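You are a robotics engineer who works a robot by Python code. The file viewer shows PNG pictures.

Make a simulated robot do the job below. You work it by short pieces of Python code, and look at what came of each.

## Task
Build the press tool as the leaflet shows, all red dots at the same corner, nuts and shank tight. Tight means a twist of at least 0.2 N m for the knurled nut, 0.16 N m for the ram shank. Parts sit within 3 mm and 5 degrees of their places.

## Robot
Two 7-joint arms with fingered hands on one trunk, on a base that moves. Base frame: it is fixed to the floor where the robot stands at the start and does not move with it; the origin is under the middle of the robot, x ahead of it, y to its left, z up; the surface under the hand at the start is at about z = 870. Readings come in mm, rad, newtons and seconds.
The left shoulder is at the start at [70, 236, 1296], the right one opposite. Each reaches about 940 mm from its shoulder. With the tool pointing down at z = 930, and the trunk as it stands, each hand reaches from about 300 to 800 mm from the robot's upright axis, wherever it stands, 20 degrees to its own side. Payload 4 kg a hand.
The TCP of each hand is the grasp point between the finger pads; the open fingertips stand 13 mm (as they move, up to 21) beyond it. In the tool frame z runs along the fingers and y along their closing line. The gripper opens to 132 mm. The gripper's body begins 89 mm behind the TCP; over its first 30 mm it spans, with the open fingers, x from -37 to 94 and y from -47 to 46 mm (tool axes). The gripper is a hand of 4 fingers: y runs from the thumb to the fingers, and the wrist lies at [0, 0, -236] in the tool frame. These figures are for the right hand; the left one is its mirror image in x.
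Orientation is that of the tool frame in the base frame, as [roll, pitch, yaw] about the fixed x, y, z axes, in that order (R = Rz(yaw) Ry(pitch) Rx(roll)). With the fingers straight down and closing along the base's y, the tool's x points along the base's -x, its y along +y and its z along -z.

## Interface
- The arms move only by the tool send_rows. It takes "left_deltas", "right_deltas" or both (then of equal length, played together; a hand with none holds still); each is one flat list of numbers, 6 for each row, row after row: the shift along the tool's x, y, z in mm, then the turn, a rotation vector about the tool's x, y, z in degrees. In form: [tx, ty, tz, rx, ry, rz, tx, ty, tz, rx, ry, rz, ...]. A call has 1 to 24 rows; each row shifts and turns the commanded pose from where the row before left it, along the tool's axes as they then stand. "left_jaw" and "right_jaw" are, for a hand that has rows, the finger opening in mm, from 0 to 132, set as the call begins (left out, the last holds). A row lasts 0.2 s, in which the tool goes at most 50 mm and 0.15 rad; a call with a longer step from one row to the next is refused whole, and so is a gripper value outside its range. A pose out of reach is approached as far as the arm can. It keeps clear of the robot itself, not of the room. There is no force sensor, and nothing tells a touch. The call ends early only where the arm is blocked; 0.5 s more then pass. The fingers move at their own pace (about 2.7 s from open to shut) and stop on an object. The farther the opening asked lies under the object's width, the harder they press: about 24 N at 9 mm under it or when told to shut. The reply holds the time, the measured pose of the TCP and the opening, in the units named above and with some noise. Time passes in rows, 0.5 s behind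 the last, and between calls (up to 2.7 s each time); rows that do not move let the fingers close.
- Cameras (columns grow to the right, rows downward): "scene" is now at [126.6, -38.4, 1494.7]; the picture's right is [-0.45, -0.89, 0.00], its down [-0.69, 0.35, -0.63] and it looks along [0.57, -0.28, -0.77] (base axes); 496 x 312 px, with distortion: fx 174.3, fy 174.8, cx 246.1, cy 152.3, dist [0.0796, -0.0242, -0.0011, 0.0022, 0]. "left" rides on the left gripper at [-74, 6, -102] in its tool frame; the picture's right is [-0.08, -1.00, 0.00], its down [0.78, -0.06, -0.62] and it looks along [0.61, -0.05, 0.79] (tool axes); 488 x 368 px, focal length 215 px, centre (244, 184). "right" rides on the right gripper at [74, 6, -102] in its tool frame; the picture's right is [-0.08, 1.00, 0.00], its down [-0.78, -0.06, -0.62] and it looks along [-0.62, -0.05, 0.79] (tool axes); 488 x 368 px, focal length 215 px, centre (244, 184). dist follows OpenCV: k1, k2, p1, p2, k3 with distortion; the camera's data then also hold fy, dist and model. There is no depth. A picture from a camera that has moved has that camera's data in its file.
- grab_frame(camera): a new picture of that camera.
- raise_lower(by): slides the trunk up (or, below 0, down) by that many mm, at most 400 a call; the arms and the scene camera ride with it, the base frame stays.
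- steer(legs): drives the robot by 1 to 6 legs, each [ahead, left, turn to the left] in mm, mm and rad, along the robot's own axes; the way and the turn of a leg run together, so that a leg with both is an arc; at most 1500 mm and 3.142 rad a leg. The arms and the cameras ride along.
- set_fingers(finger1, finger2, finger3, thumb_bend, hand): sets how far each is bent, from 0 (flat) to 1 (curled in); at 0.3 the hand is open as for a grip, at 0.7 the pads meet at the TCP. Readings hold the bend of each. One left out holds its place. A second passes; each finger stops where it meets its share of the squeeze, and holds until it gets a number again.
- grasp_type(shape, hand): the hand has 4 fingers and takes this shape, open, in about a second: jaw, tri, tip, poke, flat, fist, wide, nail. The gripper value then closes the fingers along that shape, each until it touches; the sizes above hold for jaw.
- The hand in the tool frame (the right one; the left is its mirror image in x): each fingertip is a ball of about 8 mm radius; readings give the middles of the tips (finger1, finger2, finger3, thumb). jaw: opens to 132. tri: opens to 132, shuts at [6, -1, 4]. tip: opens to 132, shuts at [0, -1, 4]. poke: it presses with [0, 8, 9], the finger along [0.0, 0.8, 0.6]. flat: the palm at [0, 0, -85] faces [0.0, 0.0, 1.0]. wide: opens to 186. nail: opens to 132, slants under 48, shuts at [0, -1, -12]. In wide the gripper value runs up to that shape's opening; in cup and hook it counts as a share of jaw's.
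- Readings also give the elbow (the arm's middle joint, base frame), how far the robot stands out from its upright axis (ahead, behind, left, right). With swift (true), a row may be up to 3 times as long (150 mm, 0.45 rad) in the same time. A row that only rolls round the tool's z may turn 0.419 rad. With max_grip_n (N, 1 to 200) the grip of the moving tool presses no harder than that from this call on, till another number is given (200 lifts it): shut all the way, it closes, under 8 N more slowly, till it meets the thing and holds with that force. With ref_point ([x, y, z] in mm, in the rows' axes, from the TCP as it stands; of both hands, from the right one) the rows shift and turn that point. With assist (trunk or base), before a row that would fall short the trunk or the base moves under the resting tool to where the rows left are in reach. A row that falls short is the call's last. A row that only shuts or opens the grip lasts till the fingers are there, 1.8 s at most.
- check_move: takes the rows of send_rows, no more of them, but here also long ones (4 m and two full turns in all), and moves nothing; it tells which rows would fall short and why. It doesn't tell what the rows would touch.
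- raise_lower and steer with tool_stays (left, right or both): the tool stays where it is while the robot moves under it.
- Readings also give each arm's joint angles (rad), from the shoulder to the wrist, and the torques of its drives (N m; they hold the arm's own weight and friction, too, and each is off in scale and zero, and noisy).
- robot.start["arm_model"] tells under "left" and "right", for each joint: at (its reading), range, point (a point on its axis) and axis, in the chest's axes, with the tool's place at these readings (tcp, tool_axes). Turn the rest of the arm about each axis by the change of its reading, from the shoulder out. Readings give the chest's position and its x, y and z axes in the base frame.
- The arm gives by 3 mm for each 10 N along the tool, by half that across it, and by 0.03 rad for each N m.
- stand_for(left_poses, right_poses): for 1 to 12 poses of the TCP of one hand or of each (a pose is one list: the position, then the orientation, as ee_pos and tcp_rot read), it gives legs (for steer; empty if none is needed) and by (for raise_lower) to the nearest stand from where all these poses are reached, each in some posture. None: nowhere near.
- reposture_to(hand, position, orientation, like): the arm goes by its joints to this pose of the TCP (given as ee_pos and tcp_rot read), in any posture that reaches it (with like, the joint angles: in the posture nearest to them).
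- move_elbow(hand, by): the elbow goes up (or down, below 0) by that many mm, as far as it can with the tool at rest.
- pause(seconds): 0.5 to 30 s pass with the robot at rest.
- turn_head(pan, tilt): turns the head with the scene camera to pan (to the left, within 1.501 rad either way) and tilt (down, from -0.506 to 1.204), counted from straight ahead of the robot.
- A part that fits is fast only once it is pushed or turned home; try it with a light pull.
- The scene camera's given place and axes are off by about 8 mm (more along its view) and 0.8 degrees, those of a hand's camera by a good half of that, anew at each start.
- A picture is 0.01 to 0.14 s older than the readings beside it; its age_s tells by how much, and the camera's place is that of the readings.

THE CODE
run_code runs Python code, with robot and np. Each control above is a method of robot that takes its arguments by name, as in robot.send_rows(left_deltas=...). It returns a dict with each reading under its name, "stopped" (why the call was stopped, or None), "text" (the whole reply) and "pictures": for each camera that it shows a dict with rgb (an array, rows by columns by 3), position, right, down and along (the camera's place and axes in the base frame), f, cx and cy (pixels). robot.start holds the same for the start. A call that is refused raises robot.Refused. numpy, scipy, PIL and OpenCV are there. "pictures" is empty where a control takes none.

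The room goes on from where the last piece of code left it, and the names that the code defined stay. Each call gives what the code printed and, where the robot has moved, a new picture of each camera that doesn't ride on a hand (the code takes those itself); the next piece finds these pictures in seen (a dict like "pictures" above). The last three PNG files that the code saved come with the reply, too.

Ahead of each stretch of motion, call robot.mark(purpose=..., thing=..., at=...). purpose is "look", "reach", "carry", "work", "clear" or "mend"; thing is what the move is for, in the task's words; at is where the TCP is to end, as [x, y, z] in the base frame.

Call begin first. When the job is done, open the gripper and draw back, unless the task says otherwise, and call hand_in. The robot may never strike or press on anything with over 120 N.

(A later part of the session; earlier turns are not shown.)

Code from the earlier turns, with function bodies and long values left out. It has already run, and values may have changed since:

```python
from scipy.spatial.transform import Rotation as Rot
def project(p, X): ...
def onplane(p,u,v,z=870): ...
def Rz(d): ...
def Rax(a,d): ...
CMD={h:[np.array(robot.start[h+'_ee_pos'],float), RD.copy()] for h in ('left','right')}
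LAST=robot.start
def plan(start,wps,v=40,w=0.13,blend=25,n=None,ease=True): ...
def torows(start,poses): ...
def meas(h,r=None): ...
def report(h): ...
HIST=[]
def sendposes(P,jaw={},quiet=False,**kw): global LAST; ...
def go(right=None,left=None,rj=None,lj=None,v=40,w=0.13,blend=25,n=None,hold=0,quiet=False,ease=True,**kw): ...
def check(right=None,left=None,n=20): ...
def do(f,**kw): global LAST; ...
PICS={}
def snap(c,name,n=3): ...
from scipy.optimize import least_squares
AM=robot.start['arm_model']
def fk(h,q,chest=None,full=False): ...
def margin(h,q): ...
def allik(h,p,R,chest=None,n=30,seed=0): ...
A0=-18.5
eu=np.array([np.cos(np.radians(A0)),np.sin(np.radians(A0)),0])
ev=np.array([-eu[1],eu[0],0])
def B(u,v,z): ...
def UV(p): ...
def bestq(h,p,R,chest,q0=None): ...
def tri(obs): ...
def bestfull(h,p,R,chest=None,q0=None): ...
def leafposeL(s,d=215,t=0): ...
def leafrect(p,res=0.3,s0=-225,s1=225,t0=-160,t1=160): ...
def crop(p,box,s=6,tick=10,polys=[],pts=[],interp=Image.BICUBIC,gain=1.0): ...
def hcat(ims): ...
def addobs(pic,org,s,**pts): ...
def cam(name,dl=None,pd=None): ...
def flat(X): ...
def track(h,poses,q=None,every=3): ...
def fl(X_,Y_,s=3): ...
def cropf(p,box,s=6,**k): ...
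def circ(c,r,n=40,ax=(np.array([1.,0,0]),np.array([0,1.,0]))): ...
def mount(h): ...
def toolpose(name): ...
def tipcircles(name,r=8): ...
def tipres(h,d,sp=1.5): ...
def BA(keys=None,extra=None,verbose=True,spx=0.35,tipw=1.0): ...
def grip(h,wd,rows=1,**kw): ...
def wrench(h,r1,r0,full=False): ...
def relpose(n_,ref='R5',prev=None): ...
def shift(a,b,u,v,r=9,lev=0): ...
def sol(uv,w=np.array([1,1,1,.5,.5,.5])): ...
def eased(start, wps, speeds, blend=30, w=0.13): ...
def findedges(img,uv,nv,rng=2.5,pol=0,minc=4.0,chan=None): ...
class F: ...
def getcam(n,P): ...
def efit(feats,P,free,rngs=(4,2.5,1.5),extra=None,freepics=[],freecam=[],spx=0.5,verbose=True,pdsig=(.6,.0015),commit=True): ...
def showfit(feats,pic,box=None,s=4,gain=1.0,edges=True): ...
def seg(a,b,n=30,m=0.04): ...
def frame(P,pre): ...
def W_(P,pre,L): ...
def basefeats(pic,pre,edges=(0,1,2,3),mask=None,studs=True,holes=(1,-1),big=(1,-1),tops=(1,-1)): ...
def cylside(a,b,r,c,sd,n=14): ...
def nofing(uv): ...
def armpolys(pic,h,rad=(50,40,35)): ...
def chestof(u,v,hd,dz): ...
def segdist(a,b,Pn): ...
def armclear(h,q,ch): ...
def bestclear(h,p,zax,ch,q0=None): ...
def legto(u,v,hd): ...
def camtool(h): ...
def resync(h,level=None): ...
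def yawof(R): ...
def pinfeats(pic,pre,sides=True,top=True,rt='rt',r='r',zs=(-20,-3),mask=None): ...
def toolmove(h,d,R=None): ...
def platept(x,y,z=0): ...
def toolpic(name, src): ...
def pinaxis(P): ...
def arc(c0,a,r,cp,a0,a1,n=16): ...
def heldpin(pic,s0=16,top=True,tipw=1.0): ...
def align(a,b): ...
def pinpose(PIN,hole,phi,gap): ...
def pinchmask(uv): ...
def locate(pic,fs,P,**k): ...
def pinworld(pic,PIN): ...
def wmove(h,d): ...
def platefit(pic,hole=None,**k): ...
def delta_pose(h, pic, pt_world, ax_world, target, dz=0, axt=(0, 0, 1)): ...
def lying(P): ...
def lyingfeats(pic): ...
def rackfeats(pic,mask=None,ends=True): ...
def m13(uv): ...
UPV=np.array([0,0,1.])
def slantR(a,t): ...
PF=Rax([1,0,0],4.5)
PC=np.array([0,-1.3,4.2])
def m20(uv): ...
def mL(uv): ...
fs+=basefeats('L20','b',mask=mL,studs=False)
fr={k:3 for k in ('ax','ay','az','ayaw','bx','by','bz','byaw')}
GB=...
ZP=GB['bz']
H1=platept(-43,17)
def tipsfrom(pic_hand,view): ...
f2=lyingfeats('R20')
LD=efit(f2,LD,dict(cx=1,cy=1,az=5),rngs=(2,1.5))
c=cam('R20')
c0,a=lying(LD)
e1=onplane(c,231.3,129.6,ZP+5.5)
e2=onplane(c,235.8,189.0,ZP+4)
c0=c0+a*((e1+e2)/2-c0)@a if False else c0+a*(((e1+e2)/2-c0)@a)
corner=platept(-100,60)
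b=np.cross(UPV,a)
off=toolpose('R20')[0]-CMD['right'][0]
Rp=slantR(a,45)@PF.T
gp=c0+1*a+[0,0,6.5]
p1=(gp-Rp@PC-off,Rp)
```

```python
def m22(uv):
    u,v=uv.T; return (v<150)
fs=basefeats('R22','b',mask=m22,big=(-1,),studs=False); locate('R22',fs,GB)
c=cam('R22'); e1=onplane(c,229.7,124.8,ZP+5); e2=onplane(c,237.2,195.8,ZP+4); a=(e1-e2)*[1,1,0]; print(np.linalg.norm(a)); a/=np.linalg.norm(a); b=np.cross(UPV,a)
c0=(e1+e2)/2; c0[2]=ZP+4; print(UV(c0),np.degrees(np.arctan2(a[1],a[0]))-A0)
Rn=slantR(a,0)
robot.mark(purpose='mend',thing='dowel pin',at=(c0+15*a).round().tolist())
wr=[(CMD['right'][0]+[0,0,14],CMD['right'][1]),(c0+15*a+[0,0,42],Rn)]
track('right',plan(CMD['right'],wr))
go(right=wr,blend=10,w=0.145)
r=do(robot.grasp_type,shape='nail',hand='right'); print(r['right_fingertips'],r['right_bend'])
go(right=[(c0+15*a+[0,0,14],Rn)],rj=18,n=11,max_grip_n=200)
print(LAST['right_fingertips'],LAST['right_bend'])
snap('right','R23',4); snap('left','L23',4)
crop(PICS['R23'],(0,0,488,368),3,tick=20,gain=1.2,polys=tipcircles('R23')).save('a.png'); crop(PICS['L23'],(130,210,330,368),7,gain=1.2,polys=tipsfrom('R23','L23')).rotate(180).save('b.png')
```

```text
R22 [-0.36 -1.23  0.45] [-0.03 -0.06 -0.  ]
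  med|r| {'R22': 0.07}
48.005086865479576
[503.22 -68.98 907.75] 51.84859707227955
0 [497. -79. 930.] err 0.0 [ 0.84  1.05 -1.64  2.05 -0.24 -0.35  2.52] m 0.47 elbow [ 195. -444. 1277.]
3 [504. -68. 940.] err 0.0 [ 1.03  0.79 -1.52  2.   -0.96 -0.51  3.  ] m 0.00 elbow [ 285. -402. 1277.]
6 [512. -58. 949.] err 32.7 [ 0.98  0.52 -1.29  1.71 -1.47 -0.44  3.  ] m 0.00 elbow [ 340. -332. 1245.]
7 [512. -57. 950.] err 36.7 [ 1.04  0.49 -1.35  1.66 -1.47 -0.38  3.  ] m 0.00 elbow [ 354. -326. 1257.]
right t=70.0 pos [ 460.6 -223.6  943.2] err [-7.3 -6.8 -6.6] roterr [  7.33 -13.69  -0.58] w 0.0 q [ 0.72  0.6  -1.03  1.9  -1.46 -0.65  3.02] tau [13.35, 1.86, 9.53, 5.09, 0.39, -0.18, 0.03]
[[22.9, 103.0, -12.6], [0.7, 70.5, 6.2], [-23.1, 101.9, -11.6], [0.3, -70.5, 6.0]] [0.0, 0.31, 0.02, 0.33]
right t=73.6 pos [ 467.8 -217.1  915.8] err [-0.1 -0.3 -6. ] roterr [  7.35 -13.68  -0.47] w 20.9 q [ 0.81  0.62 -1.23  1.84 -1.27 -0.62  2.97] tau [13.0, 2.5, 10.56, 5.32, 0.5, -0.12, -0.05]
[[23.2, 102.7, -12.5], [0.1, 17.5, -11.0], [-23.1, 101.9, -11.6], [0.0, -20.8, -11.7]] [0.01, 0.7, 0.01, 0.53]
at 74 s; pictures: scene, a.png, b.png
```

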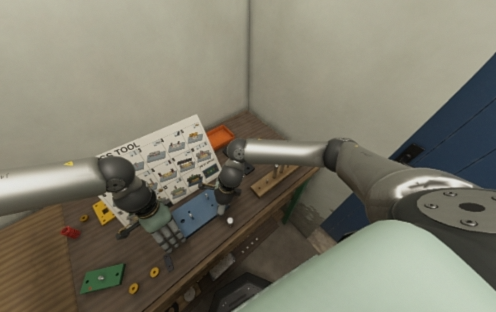

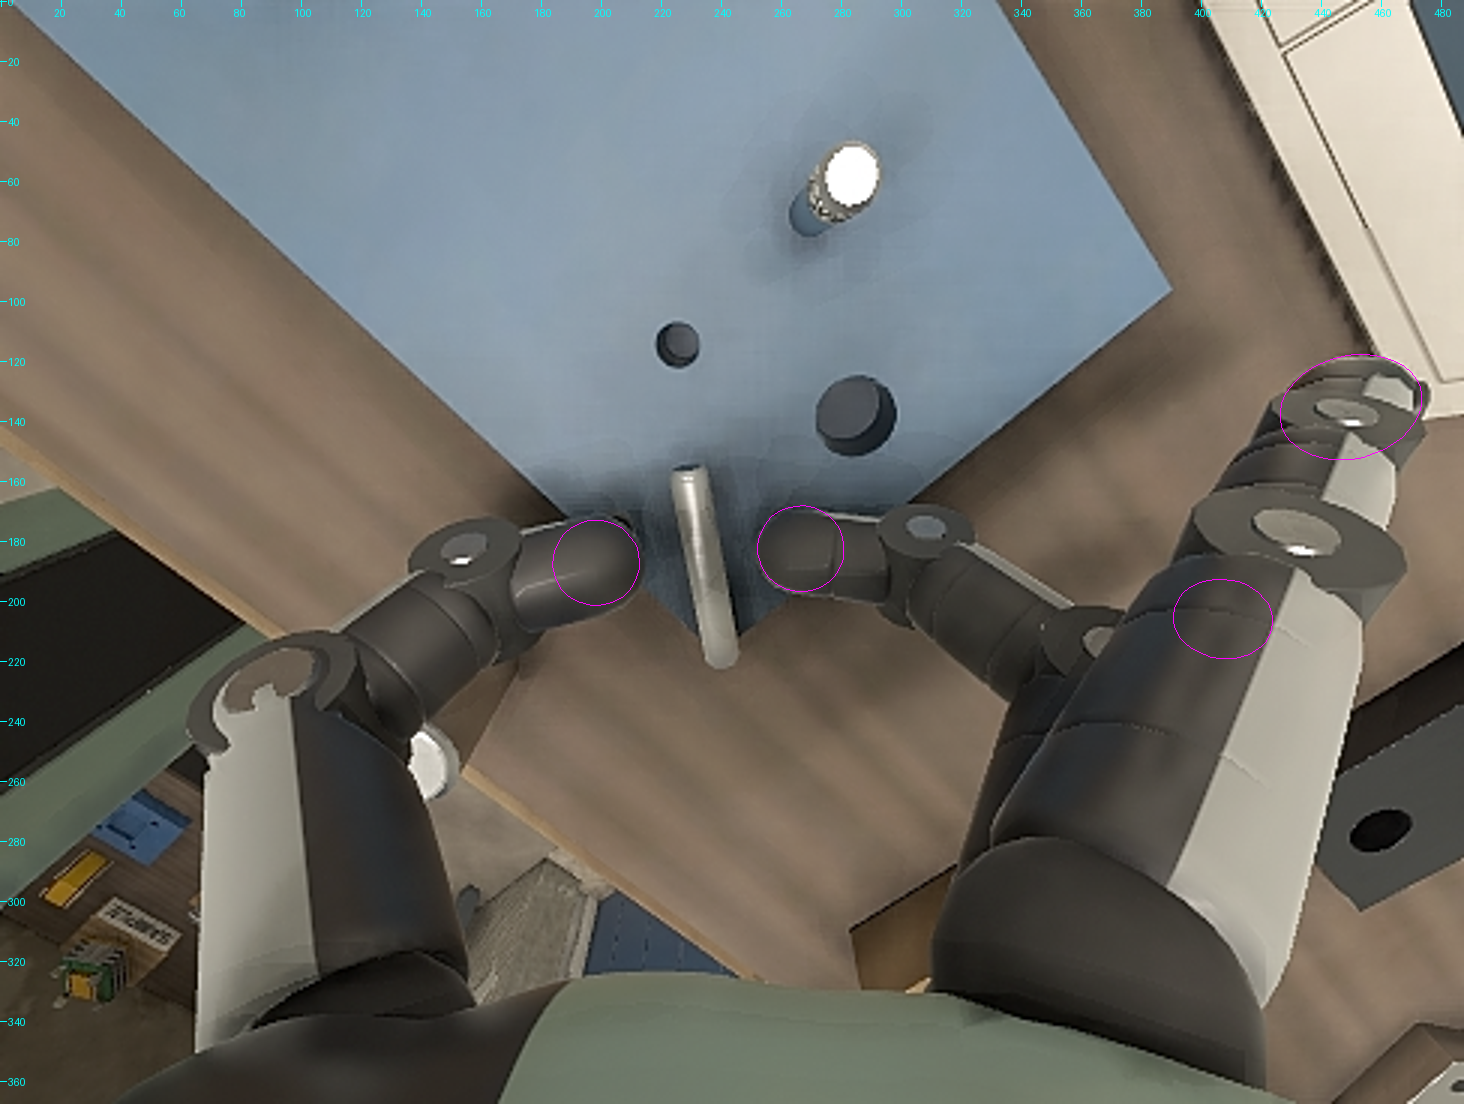

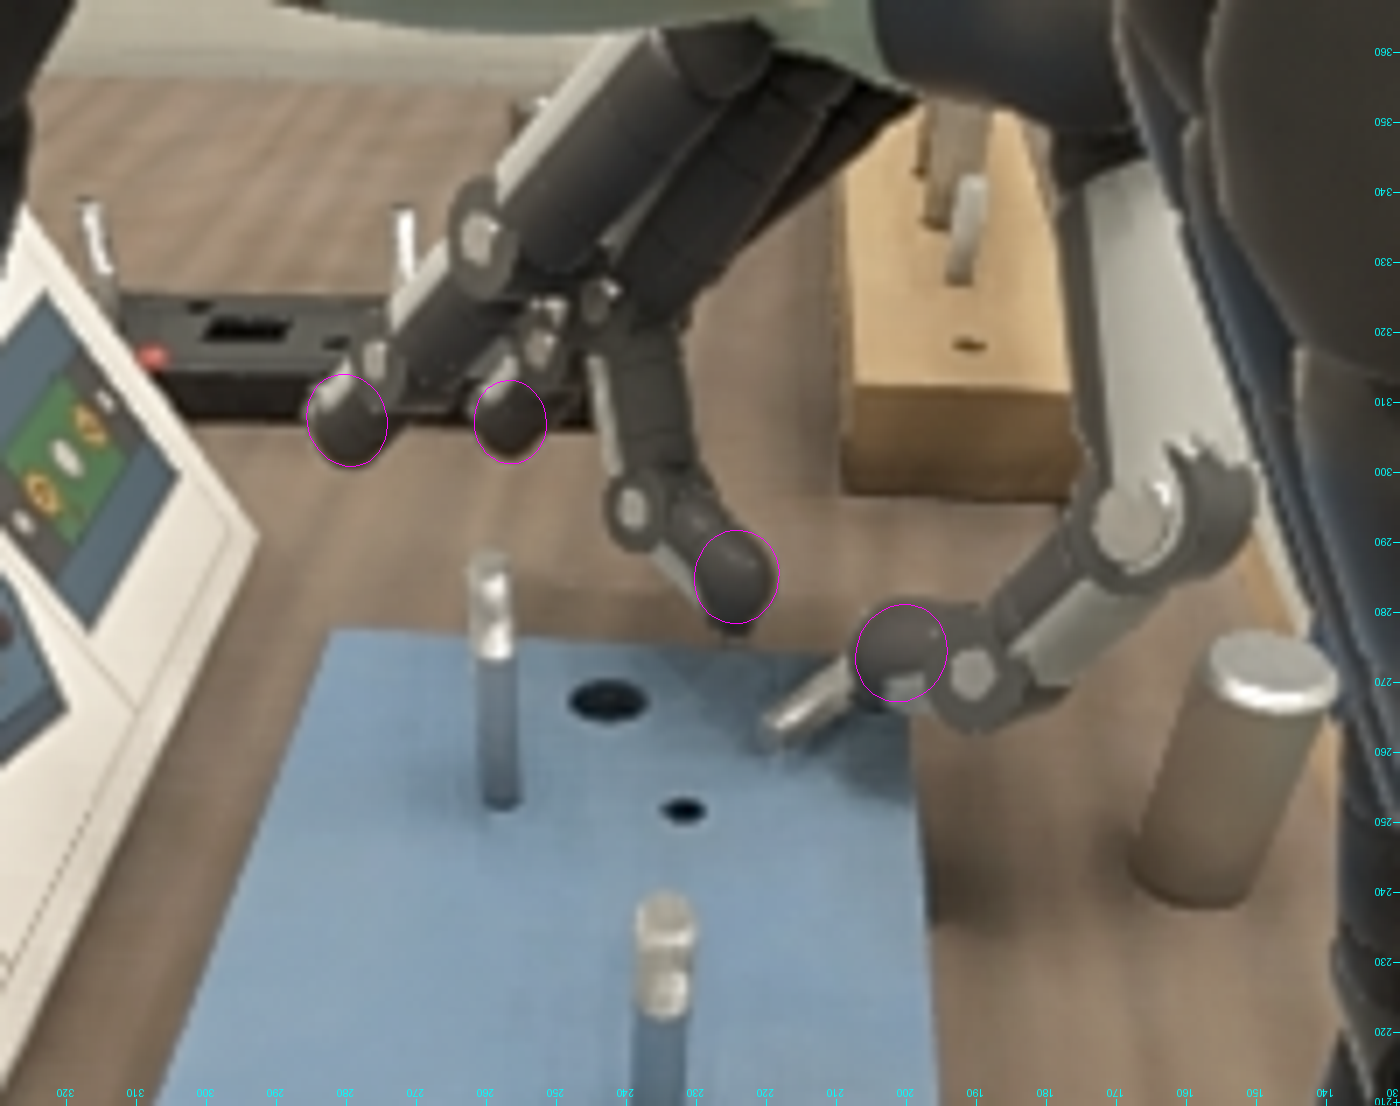

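```python
print([l for l in HIST[-3]['text'].split('\n') if not l.startswith(('left_','right_','chest','head','stands','robot x','trunk t'))])
resync('right'); print(UV(CMD['right'][0]), CMD['right'][1][:,2]@a, CMD['right'][1][:,2]@b, CMD['right'][1][:,1]@a)
_send=sendposes
def sendposes(P,jaw={},quiet=False,nocheck=False,**kw):
    global LAST
    n=max(len(v) for v in P.values())
    for h in P: P[h]=list(P[h])+[P[h][-1]]*(n-len(P[h]))
    k=int(np.ceil(n/24)); bnd=np.linspace(0,n,k+1).round().astype(int)
    if not nocheck:
        idx=np.unique(np.linspace(0,n-1,min(n,24)).round().astype(int))
        t=robot.check_move(**{h+'_deltas':[float(x) for x in torows(CMD[h],[P[h][i] for i in idx]).ravel()] for h in P})['text']
        if not t.startswith('every row is in reach'): print(t); raise RuntimeError('not in reach; nothing moved')
    for i0,i1 in zip(bnd[:-1],bnd[1:]):
        a_=dict(kw)
        for h in P:
            a_[h+'_deltas']=[float(x) for x in torows(CMD[h],P[h][i0:i1]).ravel()]
            if jaw.get(h) is not None and i0==0: a_[h+'_jaw']=float(jaw[h])
        r=robot.send_rows(**a_); LAST=r; HIST.append({k:v for k,v in r.items() if k!='pictures'})
        ex=[l for l in r['text'].split('\n') if l and not l.startswith(('time_s','left_','right_','chest','head','stands','robot x','trunk t'))]
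        if ex: print('NOTE',ex)
        if r['stopped'] or any('short' in l for l in ex):
            print('STOPPED',r['stopped'])
            for h in P: resync(h); report(h)
            raise RuntimeError('stopped')
        for h in P: CMD[h]=[P[h][i1-1][0].copy(),P[h][i1-1][1].copy()]
    if not quiet:
        for h in P: report(h)
    return r
lo,hi=np.array(AM['right']['range']).T
for t_ in (0,5,10,15):
    for dy in (0,8):
        R_=Rz(dy)@slantR(a,t_); p_=c0+15*a
        def f(q):
            P,Q=fk('right',q); m=np.minimum(q-lo,hi-q)
            return np.r_[P-p_,200*Rot.from_matrix(Q@R_.T).as_rotvec(),1.5*np.exp(-m/0.1)]
        s=least_squares(f,np.clip(LAST['right_joint angles'],lo+.01,hi-.01),bounds=(lo,hi))
        print(t_,dy,s.x,np.linalg.norm(s.fun[:6]).round(2),margin('right',s.x).min().round(2),UV(fk('right',s.x,None,True)[2][3]).round())
print(UV(LAST['right_elbow']))
```

```text
['time_s: 70.0', 'right hand out of reach, approached as far as the arm can: row 6 (row 6: joint 5, 7 at its end (1 is at the shoulder); short by 7.0 mm and 0.14 rad)', "right joints allow a turn about the tool's z of: [0.0, -6.283]"]
[512.62 -58.21 916.12] 0.2658927132262255 -0.025877013501387654 -0.011369022270090106
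0 0 [ 0.94  0.44 -1.32  1.58 -1.47 -0.52  3.  ] 20.61 0.0 [ 346. -306. 1228.]
0 8 [ 1.03  0.41 -1.44  1.6  -1.47 -0.48  3.  ] 5.78 0.0 [ 364. -300. 1248.]
5 0 [ 0.85  0.48 -1.21  1.66 -1.47 -0.6   3.  ] 9.99 0.0 [ 324. -315. 1211.]
5 8 [ 0.99  0.47 -1.4   1.67 -1.4  -0.51  2.98] 0.15 0.02 [ 348. -318. 1243.]
10 0 [ 0.81  0.52 -1.17  1.73 -1.42 -0.63  3.  ] 0.24 0.0 [ 308. -326. 1205.]
10 8 [ 0.93  0.55 -1.34  1.73 -1.33 -0.52  2.9 ] 0.03 0.1 [ 325. -337. 1233.]
15 0 [ 0.72  0.58 -1.1   1.78 -1.33 -0.64  2.9 ] 0.03 0.11 [ 282. -341. 1195.]
15 8 [ 0.86  0.61 -1.28  1.77 -1.23 -0.52  2.8 ] 0.0 0.2 [ 300. -354. 1225.]
[ 291.68 -354.26 1216.2 ]
at 74 s; pictures: none, as the robot has not moved
```

```python
def m23(uv):
    u,v=uv.T; return (v<168)&(u<420)
fs=basefeats('R23','b',mask=m23,big=(-1,),studs=False); locate('R23',fs,GB)
c=cam('R23'); e1=onplane(c,229.2,154.3,ZP+1.5); e2=onplane(c,240.3,222.3,ZP+6.8); a=(e1-e2)*[1,1,0]; print(np.linalg.norm(a)); a/=np.linalg.norm(a); b=np.cross(UPV,a)
c0=(e1+e2)/2; c0[2]=ZP+4; print(UV(c0),np.degrees(np.arctan2(a[1],a[0]))-A0)
off=toolpose('R23')[0]-CMD['right'][0]; print(off)
Rn=Rz(6)@slantR(a,10)
NC=np.array([0,-1.6,-6.8])
pn=(c0+15.5*a-Rn@NC-off*[1,1,0],Rn); print(UV(pn[0]))
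go(right=[(pn[0]+[0,0,8],Rn),(pn[0]+[0,0,-1.0],Rn)],v=5,blend=4)
snap('right','R24',3); snap('left','L24',3)
fs=basefeats('R24','b',mask=m23,big=(-1,),studs=False); locate('R24',fs,GB); print(toolpose('R24')[0]-CMD['right'][0],toolpose('R24')[0][2]-ZP)
hcat([crop(PICS['R24'],(170,130,300,250),6,gain=1.2,polys=tipcircles('R24')),crop(PICS['L24'],(175,230,265,300),8,gain=1.2).rotate(180)]).save('a.png')
```

```text
R23 [-0.44 -0.78 -1.01] [0.08 0.   0.06]
  med|r| {'R23': 0.1}
47.18515428233143
[502.   -69.28 907.75] 55.60359497371145
[-0.49 -1.03 -0.88]
[512.86 -55.08 901.06]
NOTE ["right joints allow a turn about the tool's z of: [0.175, -6.283]"]
right t=74.8 pos [ 468.8 -215.9  900.7] err [-0.1 -0.9  0.6] roterr [0.17 0.2  0.2 ] w 18.6 q [ 0.92  0.54 -1.35  1.72 -1.31 -0.52  2.85] tau [13.12, 2.37, 9.44, 4.15, 0.16, -0.19, -0.03]

  R24 [ 0.11 -0.14 -0.36] [ 0.08 -0.05  0.01]
  med|r| {'R24': 0.1}
[-0.65 -1.06  0.79] -2.905317571160026
at 75 s; pictures: scene, a.png
```

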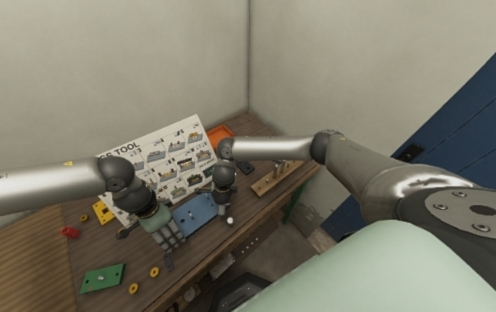

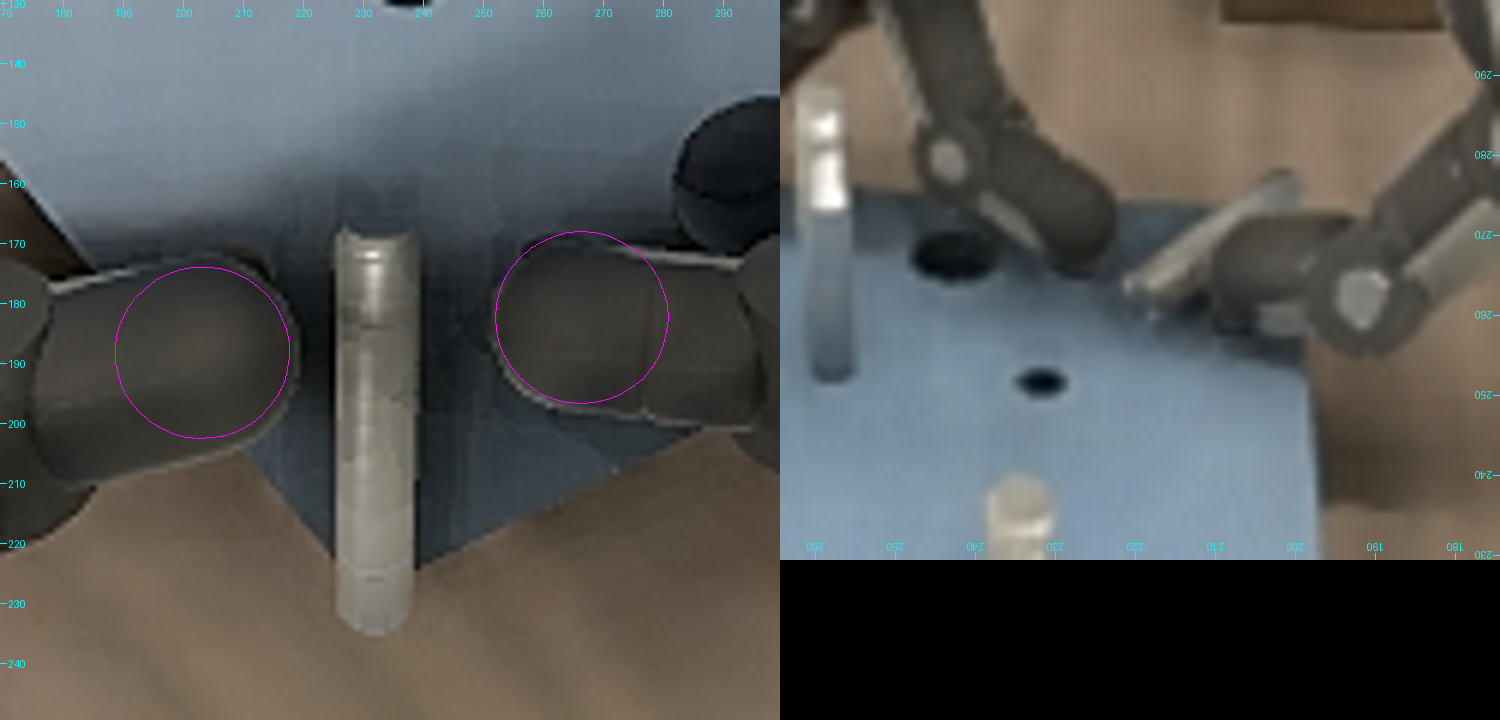

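```python
grip('right',0,max_grip_n=5); print(LAST['right_fingertips'])
snap('right','R25a',3)
go(right=[wmove('right',[0,0,20])],v=7); print(LAST['right_fingertips'])
snap('right','R25',4); snap('left','L25',4)
hcat([crop(PICS['R25a'],(190,140,280,250),5,gain=1.2),crop(PICS['R25'],(190,140,280,250),5,gain=1.2),crop(PICS['L25'],(180,240,255,310),8,gain=1.2).rotate(180)]).save('a.png')
```

```text
NOTE ["right joints allow a turn about the tool's z of: [0.175, -6.283]"]
right t=75.5 pos [ 467.2 -215.7  900.6] err [-1.7 -0.7  0.5] roterr [0.17 0.2  0.31] w 11.1 q [ 0.92  0.54 -1.35  1.72 -1.31 -0.52  2.85] tau [13.85, 2.05, 9.93, 3.54, 0.28, -0.5, 0.0]
[[22.9, 101.9, -12.3], [-0.3, 12.4, -10.3], [-23.0, 101.0, -10.5], [0.6, -15.3, -12.9]]
NOTE ["right joints allow a turn about the tool's z of: [0.0, -6.283]"]
right t=76.8 pos [ 467.5 -217.3  920.4] err [-1.4 -2.3  0.3] roterr [0.17 0.2  0.2 ] w 1.8 q [ 0.99  0.56 -1.4   1.76 -1.32 -0.47  2.92] tau [14.15, 0.5, 10.69, 4.03, 0.42, -0.08, -0.09]
[[23.0, 89.1, -2.2], [0.0, 6.6, -10.4], [-23.3, 90.3, -2.0], [0.2, -13.3, -12.0]]
at 77 s; pictures: scene, a.png
```

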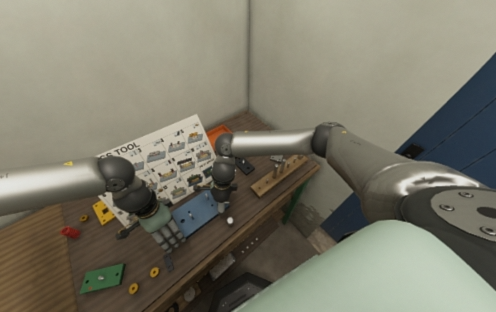

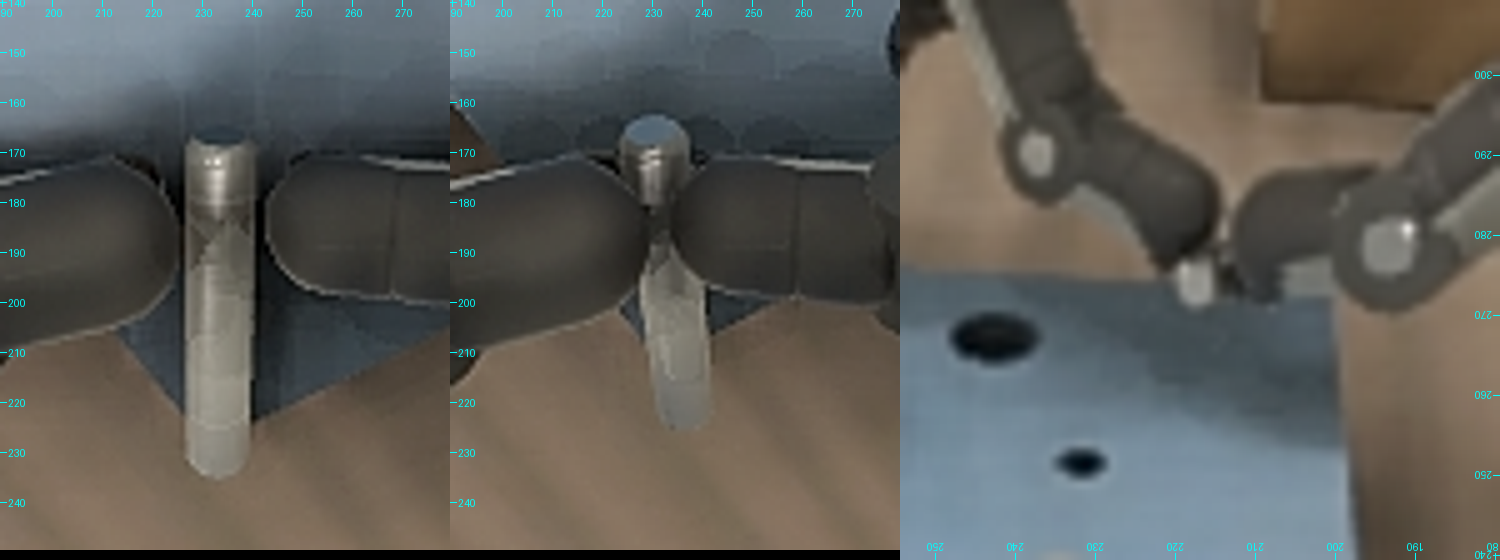

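```python
def gen(P):
    a_=Rz(P['az'])@np.array([np.cos(np.radians(P['el'])),0,np.sin(np.radians(P['el']))]); return np.array([P['x'],P['y'],P['z']]),a_
def rod(pic,ranges,ends=(1,1),Rt=None,mask=None,minc=2,w=1):
    # rod from the end point (x,y,z) along the axis; Rt: optional (origin,R) to map into the picture's frame
    def g(P):
        t,a_=gen(P)
        return (t,a_) if Rt is None else (Rt[0]+Rt[1]@t,Rt[1]@a_)
    fs=[]
    for s0,s1 in ranges:
        for sd in (1,-1): fs.append(F(pic,lambda P,c,sd=sd,s0=s0,s1=s1:cylside(g(P)[0]+s0*g(P)[1],g(P)[0]+s1*g(P)[1],P['r'],c,sd,16),mask,minc=minc,w=w))
    def endarc(P,c,e_):
        t,a_=g(P); ax=a_*(1 if e_ else -1); c0_=t+a_*(P['len'] if e_ else 0)
        facing=(c-c0_)@ax>0
        w_=c-c0_; cs=abs(w_@ax)/np.linalg.norm(w_); sn=np.sqrt(1-cs*cs)
        # the extreme circle: end face rim or the start of the chamfer
        if P['rt']*cs>P['r']*cs-P['ch']*sn: cc,rr,an=c0_,P['rt'],50
        else: cc,rr,an=c0_-ax*P['ch'],P['r'],60
        return arc(cc,a_,rr,c,180-an,180+an) if facing else arc(cc,a_,rr,c,-an,an)
    for e_ in (0,1):
        if ends[e_]: fs.append(F(pic,lambda P,c,e_=e_:endarc(P,c,e_),mask,minc=minc,w=w))
    return fs
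toolpic('t25','R25'); toolpic('t25a','R25a')
RD_=dict(x=7.5,y=-1.6,z=-5.5,az=180,el=10,len=46.5,r=4,rt=3,ch=1.3)
f0=rod('t25a',[(3,7),(20,42)]); Q0=efit(f0,RD_,dict(x=3,y=3,z=3,az=8,el=0.3),rngs=(3,2,1.5))
f1=rod('t25',[(2,4),(22,42)]); Q1=efit(f1,dict(Q0,el=20,z=-4,az=177,y=-3),dict(x=3,y=3,z=3,az=8,el=15),rngs=(4,3,2,1.5))
fl_=rod('L25',[(2,44)],Rt=toolpose('R25'))
for f in fl_: f.uv=project(cam('L25'),f.fn(Q1,cam('L25')['position']))
hcat([showfit(f0,'t25a',s=6,gain=1.2),showfit(f1,'t25',s=6,gain=1.2),crop(PICS['L25'],(185,255,240,300),14,gain=1.4,polys=[f.uv for f in fl_]).rotate(180)]).save('a.png')
```

```text
x=6.65(0.78) y=-0.55(0.18) z=-4.52(1.16) az=185.10(0.34) el=10.07(0.29)
  med|r| {'t25a': 0.12}
x=8.89(1.20) y=-2.22(0.29) z=-6.08(1.97) az=182.18(0.37) el=14.50(1.13)
  med|r| {'t25': 0.21}
at 77 s; pictures: a.png
```

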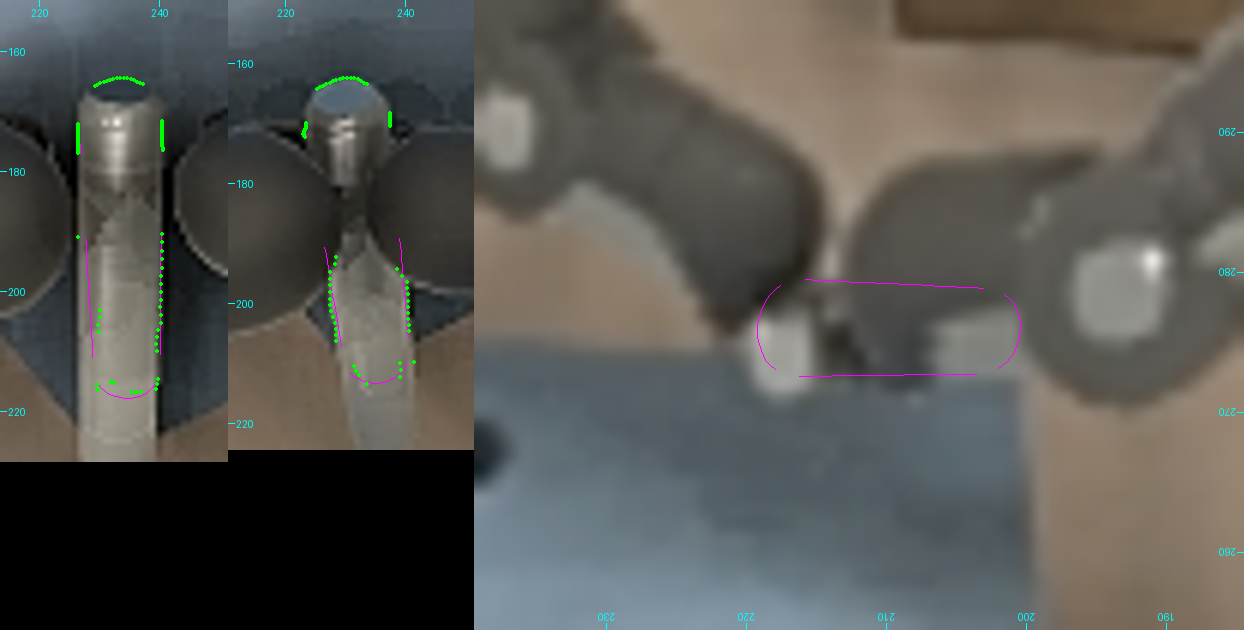

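```python
f0=rod('t25a',[(3,7),(20,42)]); Q0=efit(f0,dict(RD_,el=-10,az=186),dict(x=3,y=3,z=3,az=8,el=0.3),rngs=(4,3,2,1.5))
f1=rod('t25',[(2,4),(22,42)]); Q1=efit(f1,dict(Q0,el=0,z=-4,x=8,az=182,y=-2.3),dict(x=3,y=3,z=2,az=8,el=15),rngs=(4,3,2,1.5))
fl_=rod('L25',[(2,44)],Rt=toolpose('R25'))
for f in fl_: f.uv=project(cam('L25'),f.fn(Q1,cam('L25')['position']))
hcat([showfit(f0,'t25a',s=6,gain=1.2),showfit(f1,'t25',s=6,gain=1.2),crop(PICS['L25'],(185,255,240,300),14,gain=1.4,polys=[f.uv for f in fl_]).rotate(180)]).save('a.png')
```

```text
x=4.72(0.55) y=-0.67(0.15) z=-3.74(0.68) az=186.01(0.27) el=-9.80(0.29)
  med|r| {'t25a': 0.27}
x=8.43(0.84) y=-2.38(0.22) z=-4.28(1.40) az=180.48(0.30) el=-1.07(1.02)
  med|r| {'t25': 0.14}
at 77 s; pictures: a.png
```

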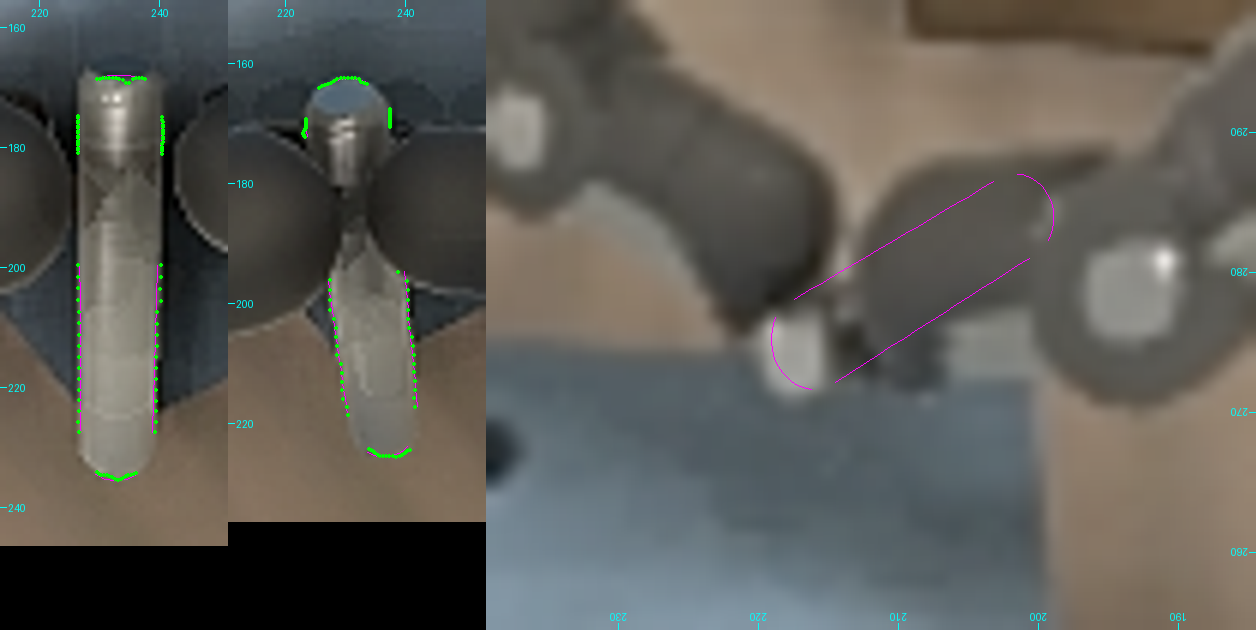

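```python
def toolgrid(view,h,xs,zs,y=0):
    rd=PICS[view]['read']; P,R=meas(h,rd); c=cam(view); out=[]
    for x in xs: out.append(project(c,P+seg((x,y,zs[0]),(x,y,zs[-1]),8,0)@R.T))
    for z in zs: out.append(project(c,P+seg((xs[0],y,z),(xs[-1],y,z),8,0)@R.T))
    return out
i1=crop(PICS['S11'],(228,85,295,175),10,tick=0,polys=toolgrid('S11','right',(-80,-60,-40,0,40,100),(-80,-120,-160,-200,-240)),gain=1.3)
i2=crop(PICS['S4'],(30,65,120,140),9,tick=0,polys=toolgrid('S4','left',(-100,-40,0,40,60,80),(-80,-120,-160,-200,-240)),gain=1.3)
hcat([i1,i2]).save('a.png')
```

```text
at 77 s; pictures: a.png
```

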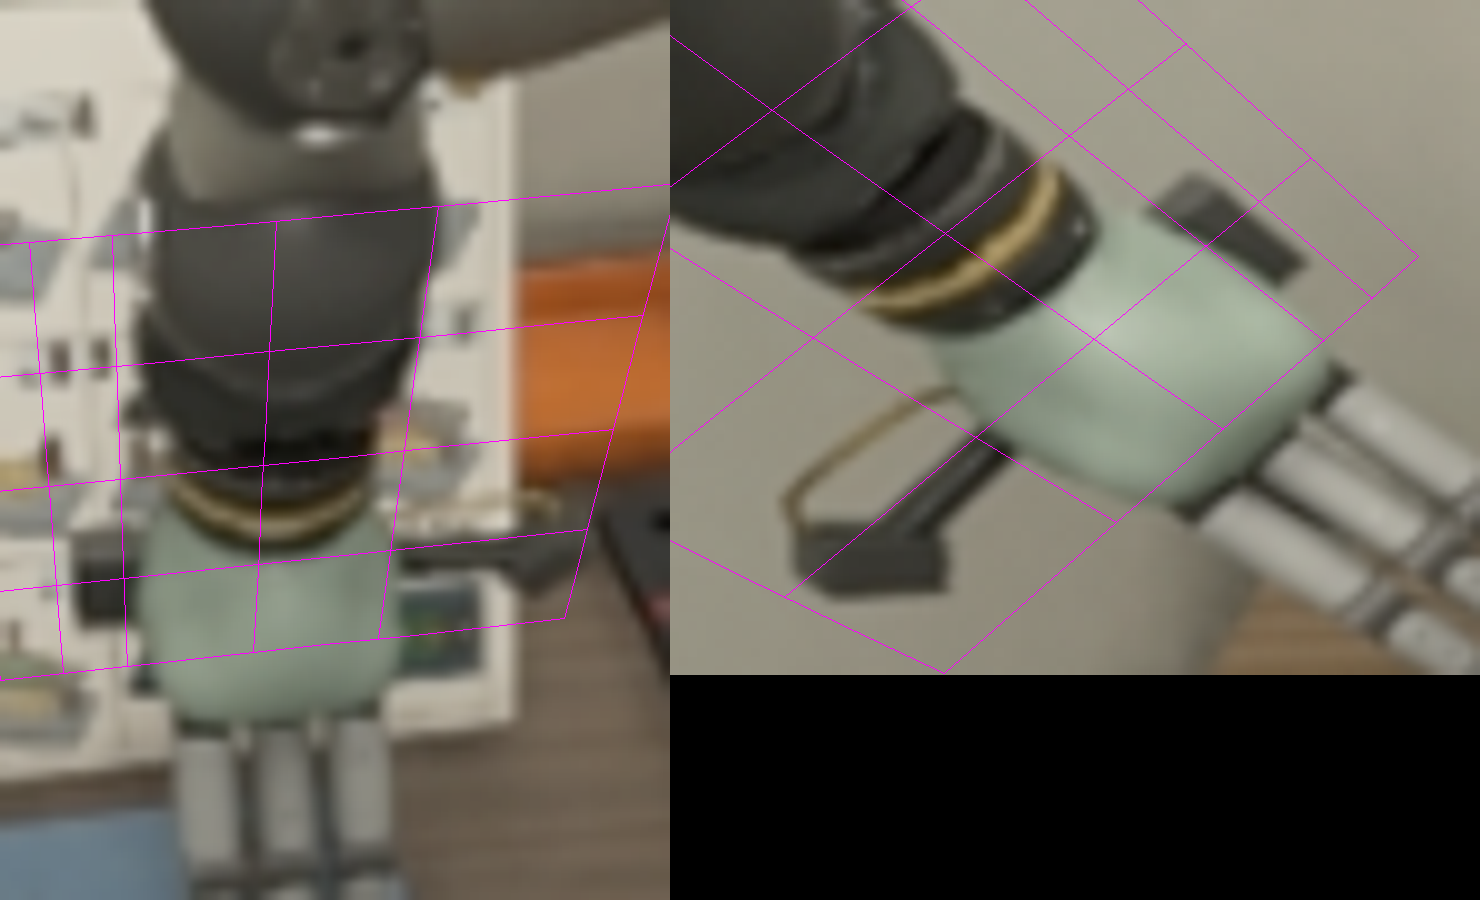

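```python
ah=0.5*eu+0.866*ev
Ri=slantR(ah,85)@Rax([0,0,1],-2.5); print(Ri[:,1])
RD1=dict(Q1,el=0,z=-4.5); t_,a_=gen(RD1); tipT=t_+a_*46.5; print(tipT)
pi_=(H1+[0,0,5]-Ri@tipT,Ri)
wr=[(CMD['right'][0]+[0,0,30]+3*ah,slantR(ah,35)),(pi_[0]+[0,0,14]-5*ah,Ri),pi_]
track('right',plan(CMD['right'],wr)); check(right=wr)
```

```text
[ 0.66 -0.75  0.04]
[-38.07  -2.77  -4.5 ]
0 [513. -55. 924.] err 0.0 [ 0.97  0.59 -1.38  1.8  -1.27 -0.47  2.89] m 0.11 elbow [ 324. -353. 1247.]
3 [514. -52. 946.] err 0.0 [ 0.81  0.84 -1.28  1.95 -0.87 -0.34  2.62] m 0.38 elbow [ 244. -410. 1245.]
6 [521. -44. 954.] err 0.0 [ 0.61  0.96 -1.24  1.91 -0.45 -0.05  2.34] m 0.60 elbow [ 186. -426. 1236.]
9 [528. -35. 958.] err 0.0 [ 0.45  0.92 -1.22  1.74 -0.17  0.34  2.18] m 0.77 elbow [ 163. -412. 1207.]
12 [535. -25. 946.] err 0.0 [ 0.38  0.8  -1.21  1.54 -0.05  0.61  2.12] m 0.88 elbow [ 166. -383. 1174.]
every row is in reach
right fingertips at the last pose, as now bent (base frame): [[557.0, -261.0, 973.0], [495.0, -208.0, 948.0], [556.0, -266.0, 927.0], [481.0, -194.0, 947.0]]
at 77 s; pictures: scene
```

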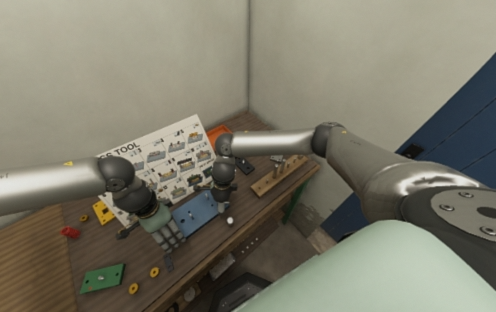

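```python
robot.mark(purpose='carry',thing='dowel pin',at=pi_[0].round().tolist())
go(right=wr,v=20,w=0.12,blend=12); print(LAST['right_fingertips'])
snap('right','R26',6); snap('left','L26',8)
crop(PICS['R26'],(0,0,488,368),3,tick=20,gain=1.2,polys=[project(cam('R26'),circ(H1,4.28))]).save('a.png'); crop(PICS['L26'],(130,190,330,368),7,gain=1.2,polys=[project(cam('L26'),circ(H1,4.28))]).rotate(180).save('b.png')
```

```text
NOTE ["right joints allow a turn about the tool's z of: [1.571, -5.76]"]
right t=80.0 pos [ 497.8 -195.6  945.8] err [-1.7 -2.1 -0.6] roterr [ 0.09 -0.04  0.13] w 1.2 q [ 0.37  0.8  -1.19  1.53 -0.07  0.62  2.11] tau [9.18, 8.5, 8.65, 6.66, 1.0, 0.68, -0.05]
[[23.6, 82.5, 1.2], [0.0, 6.6, -10.4], [-23.8, 81.7, 1.2], [0.2, -12.8, -12.6]]
at 80 s; pictures: scene, a.png, b.png
```

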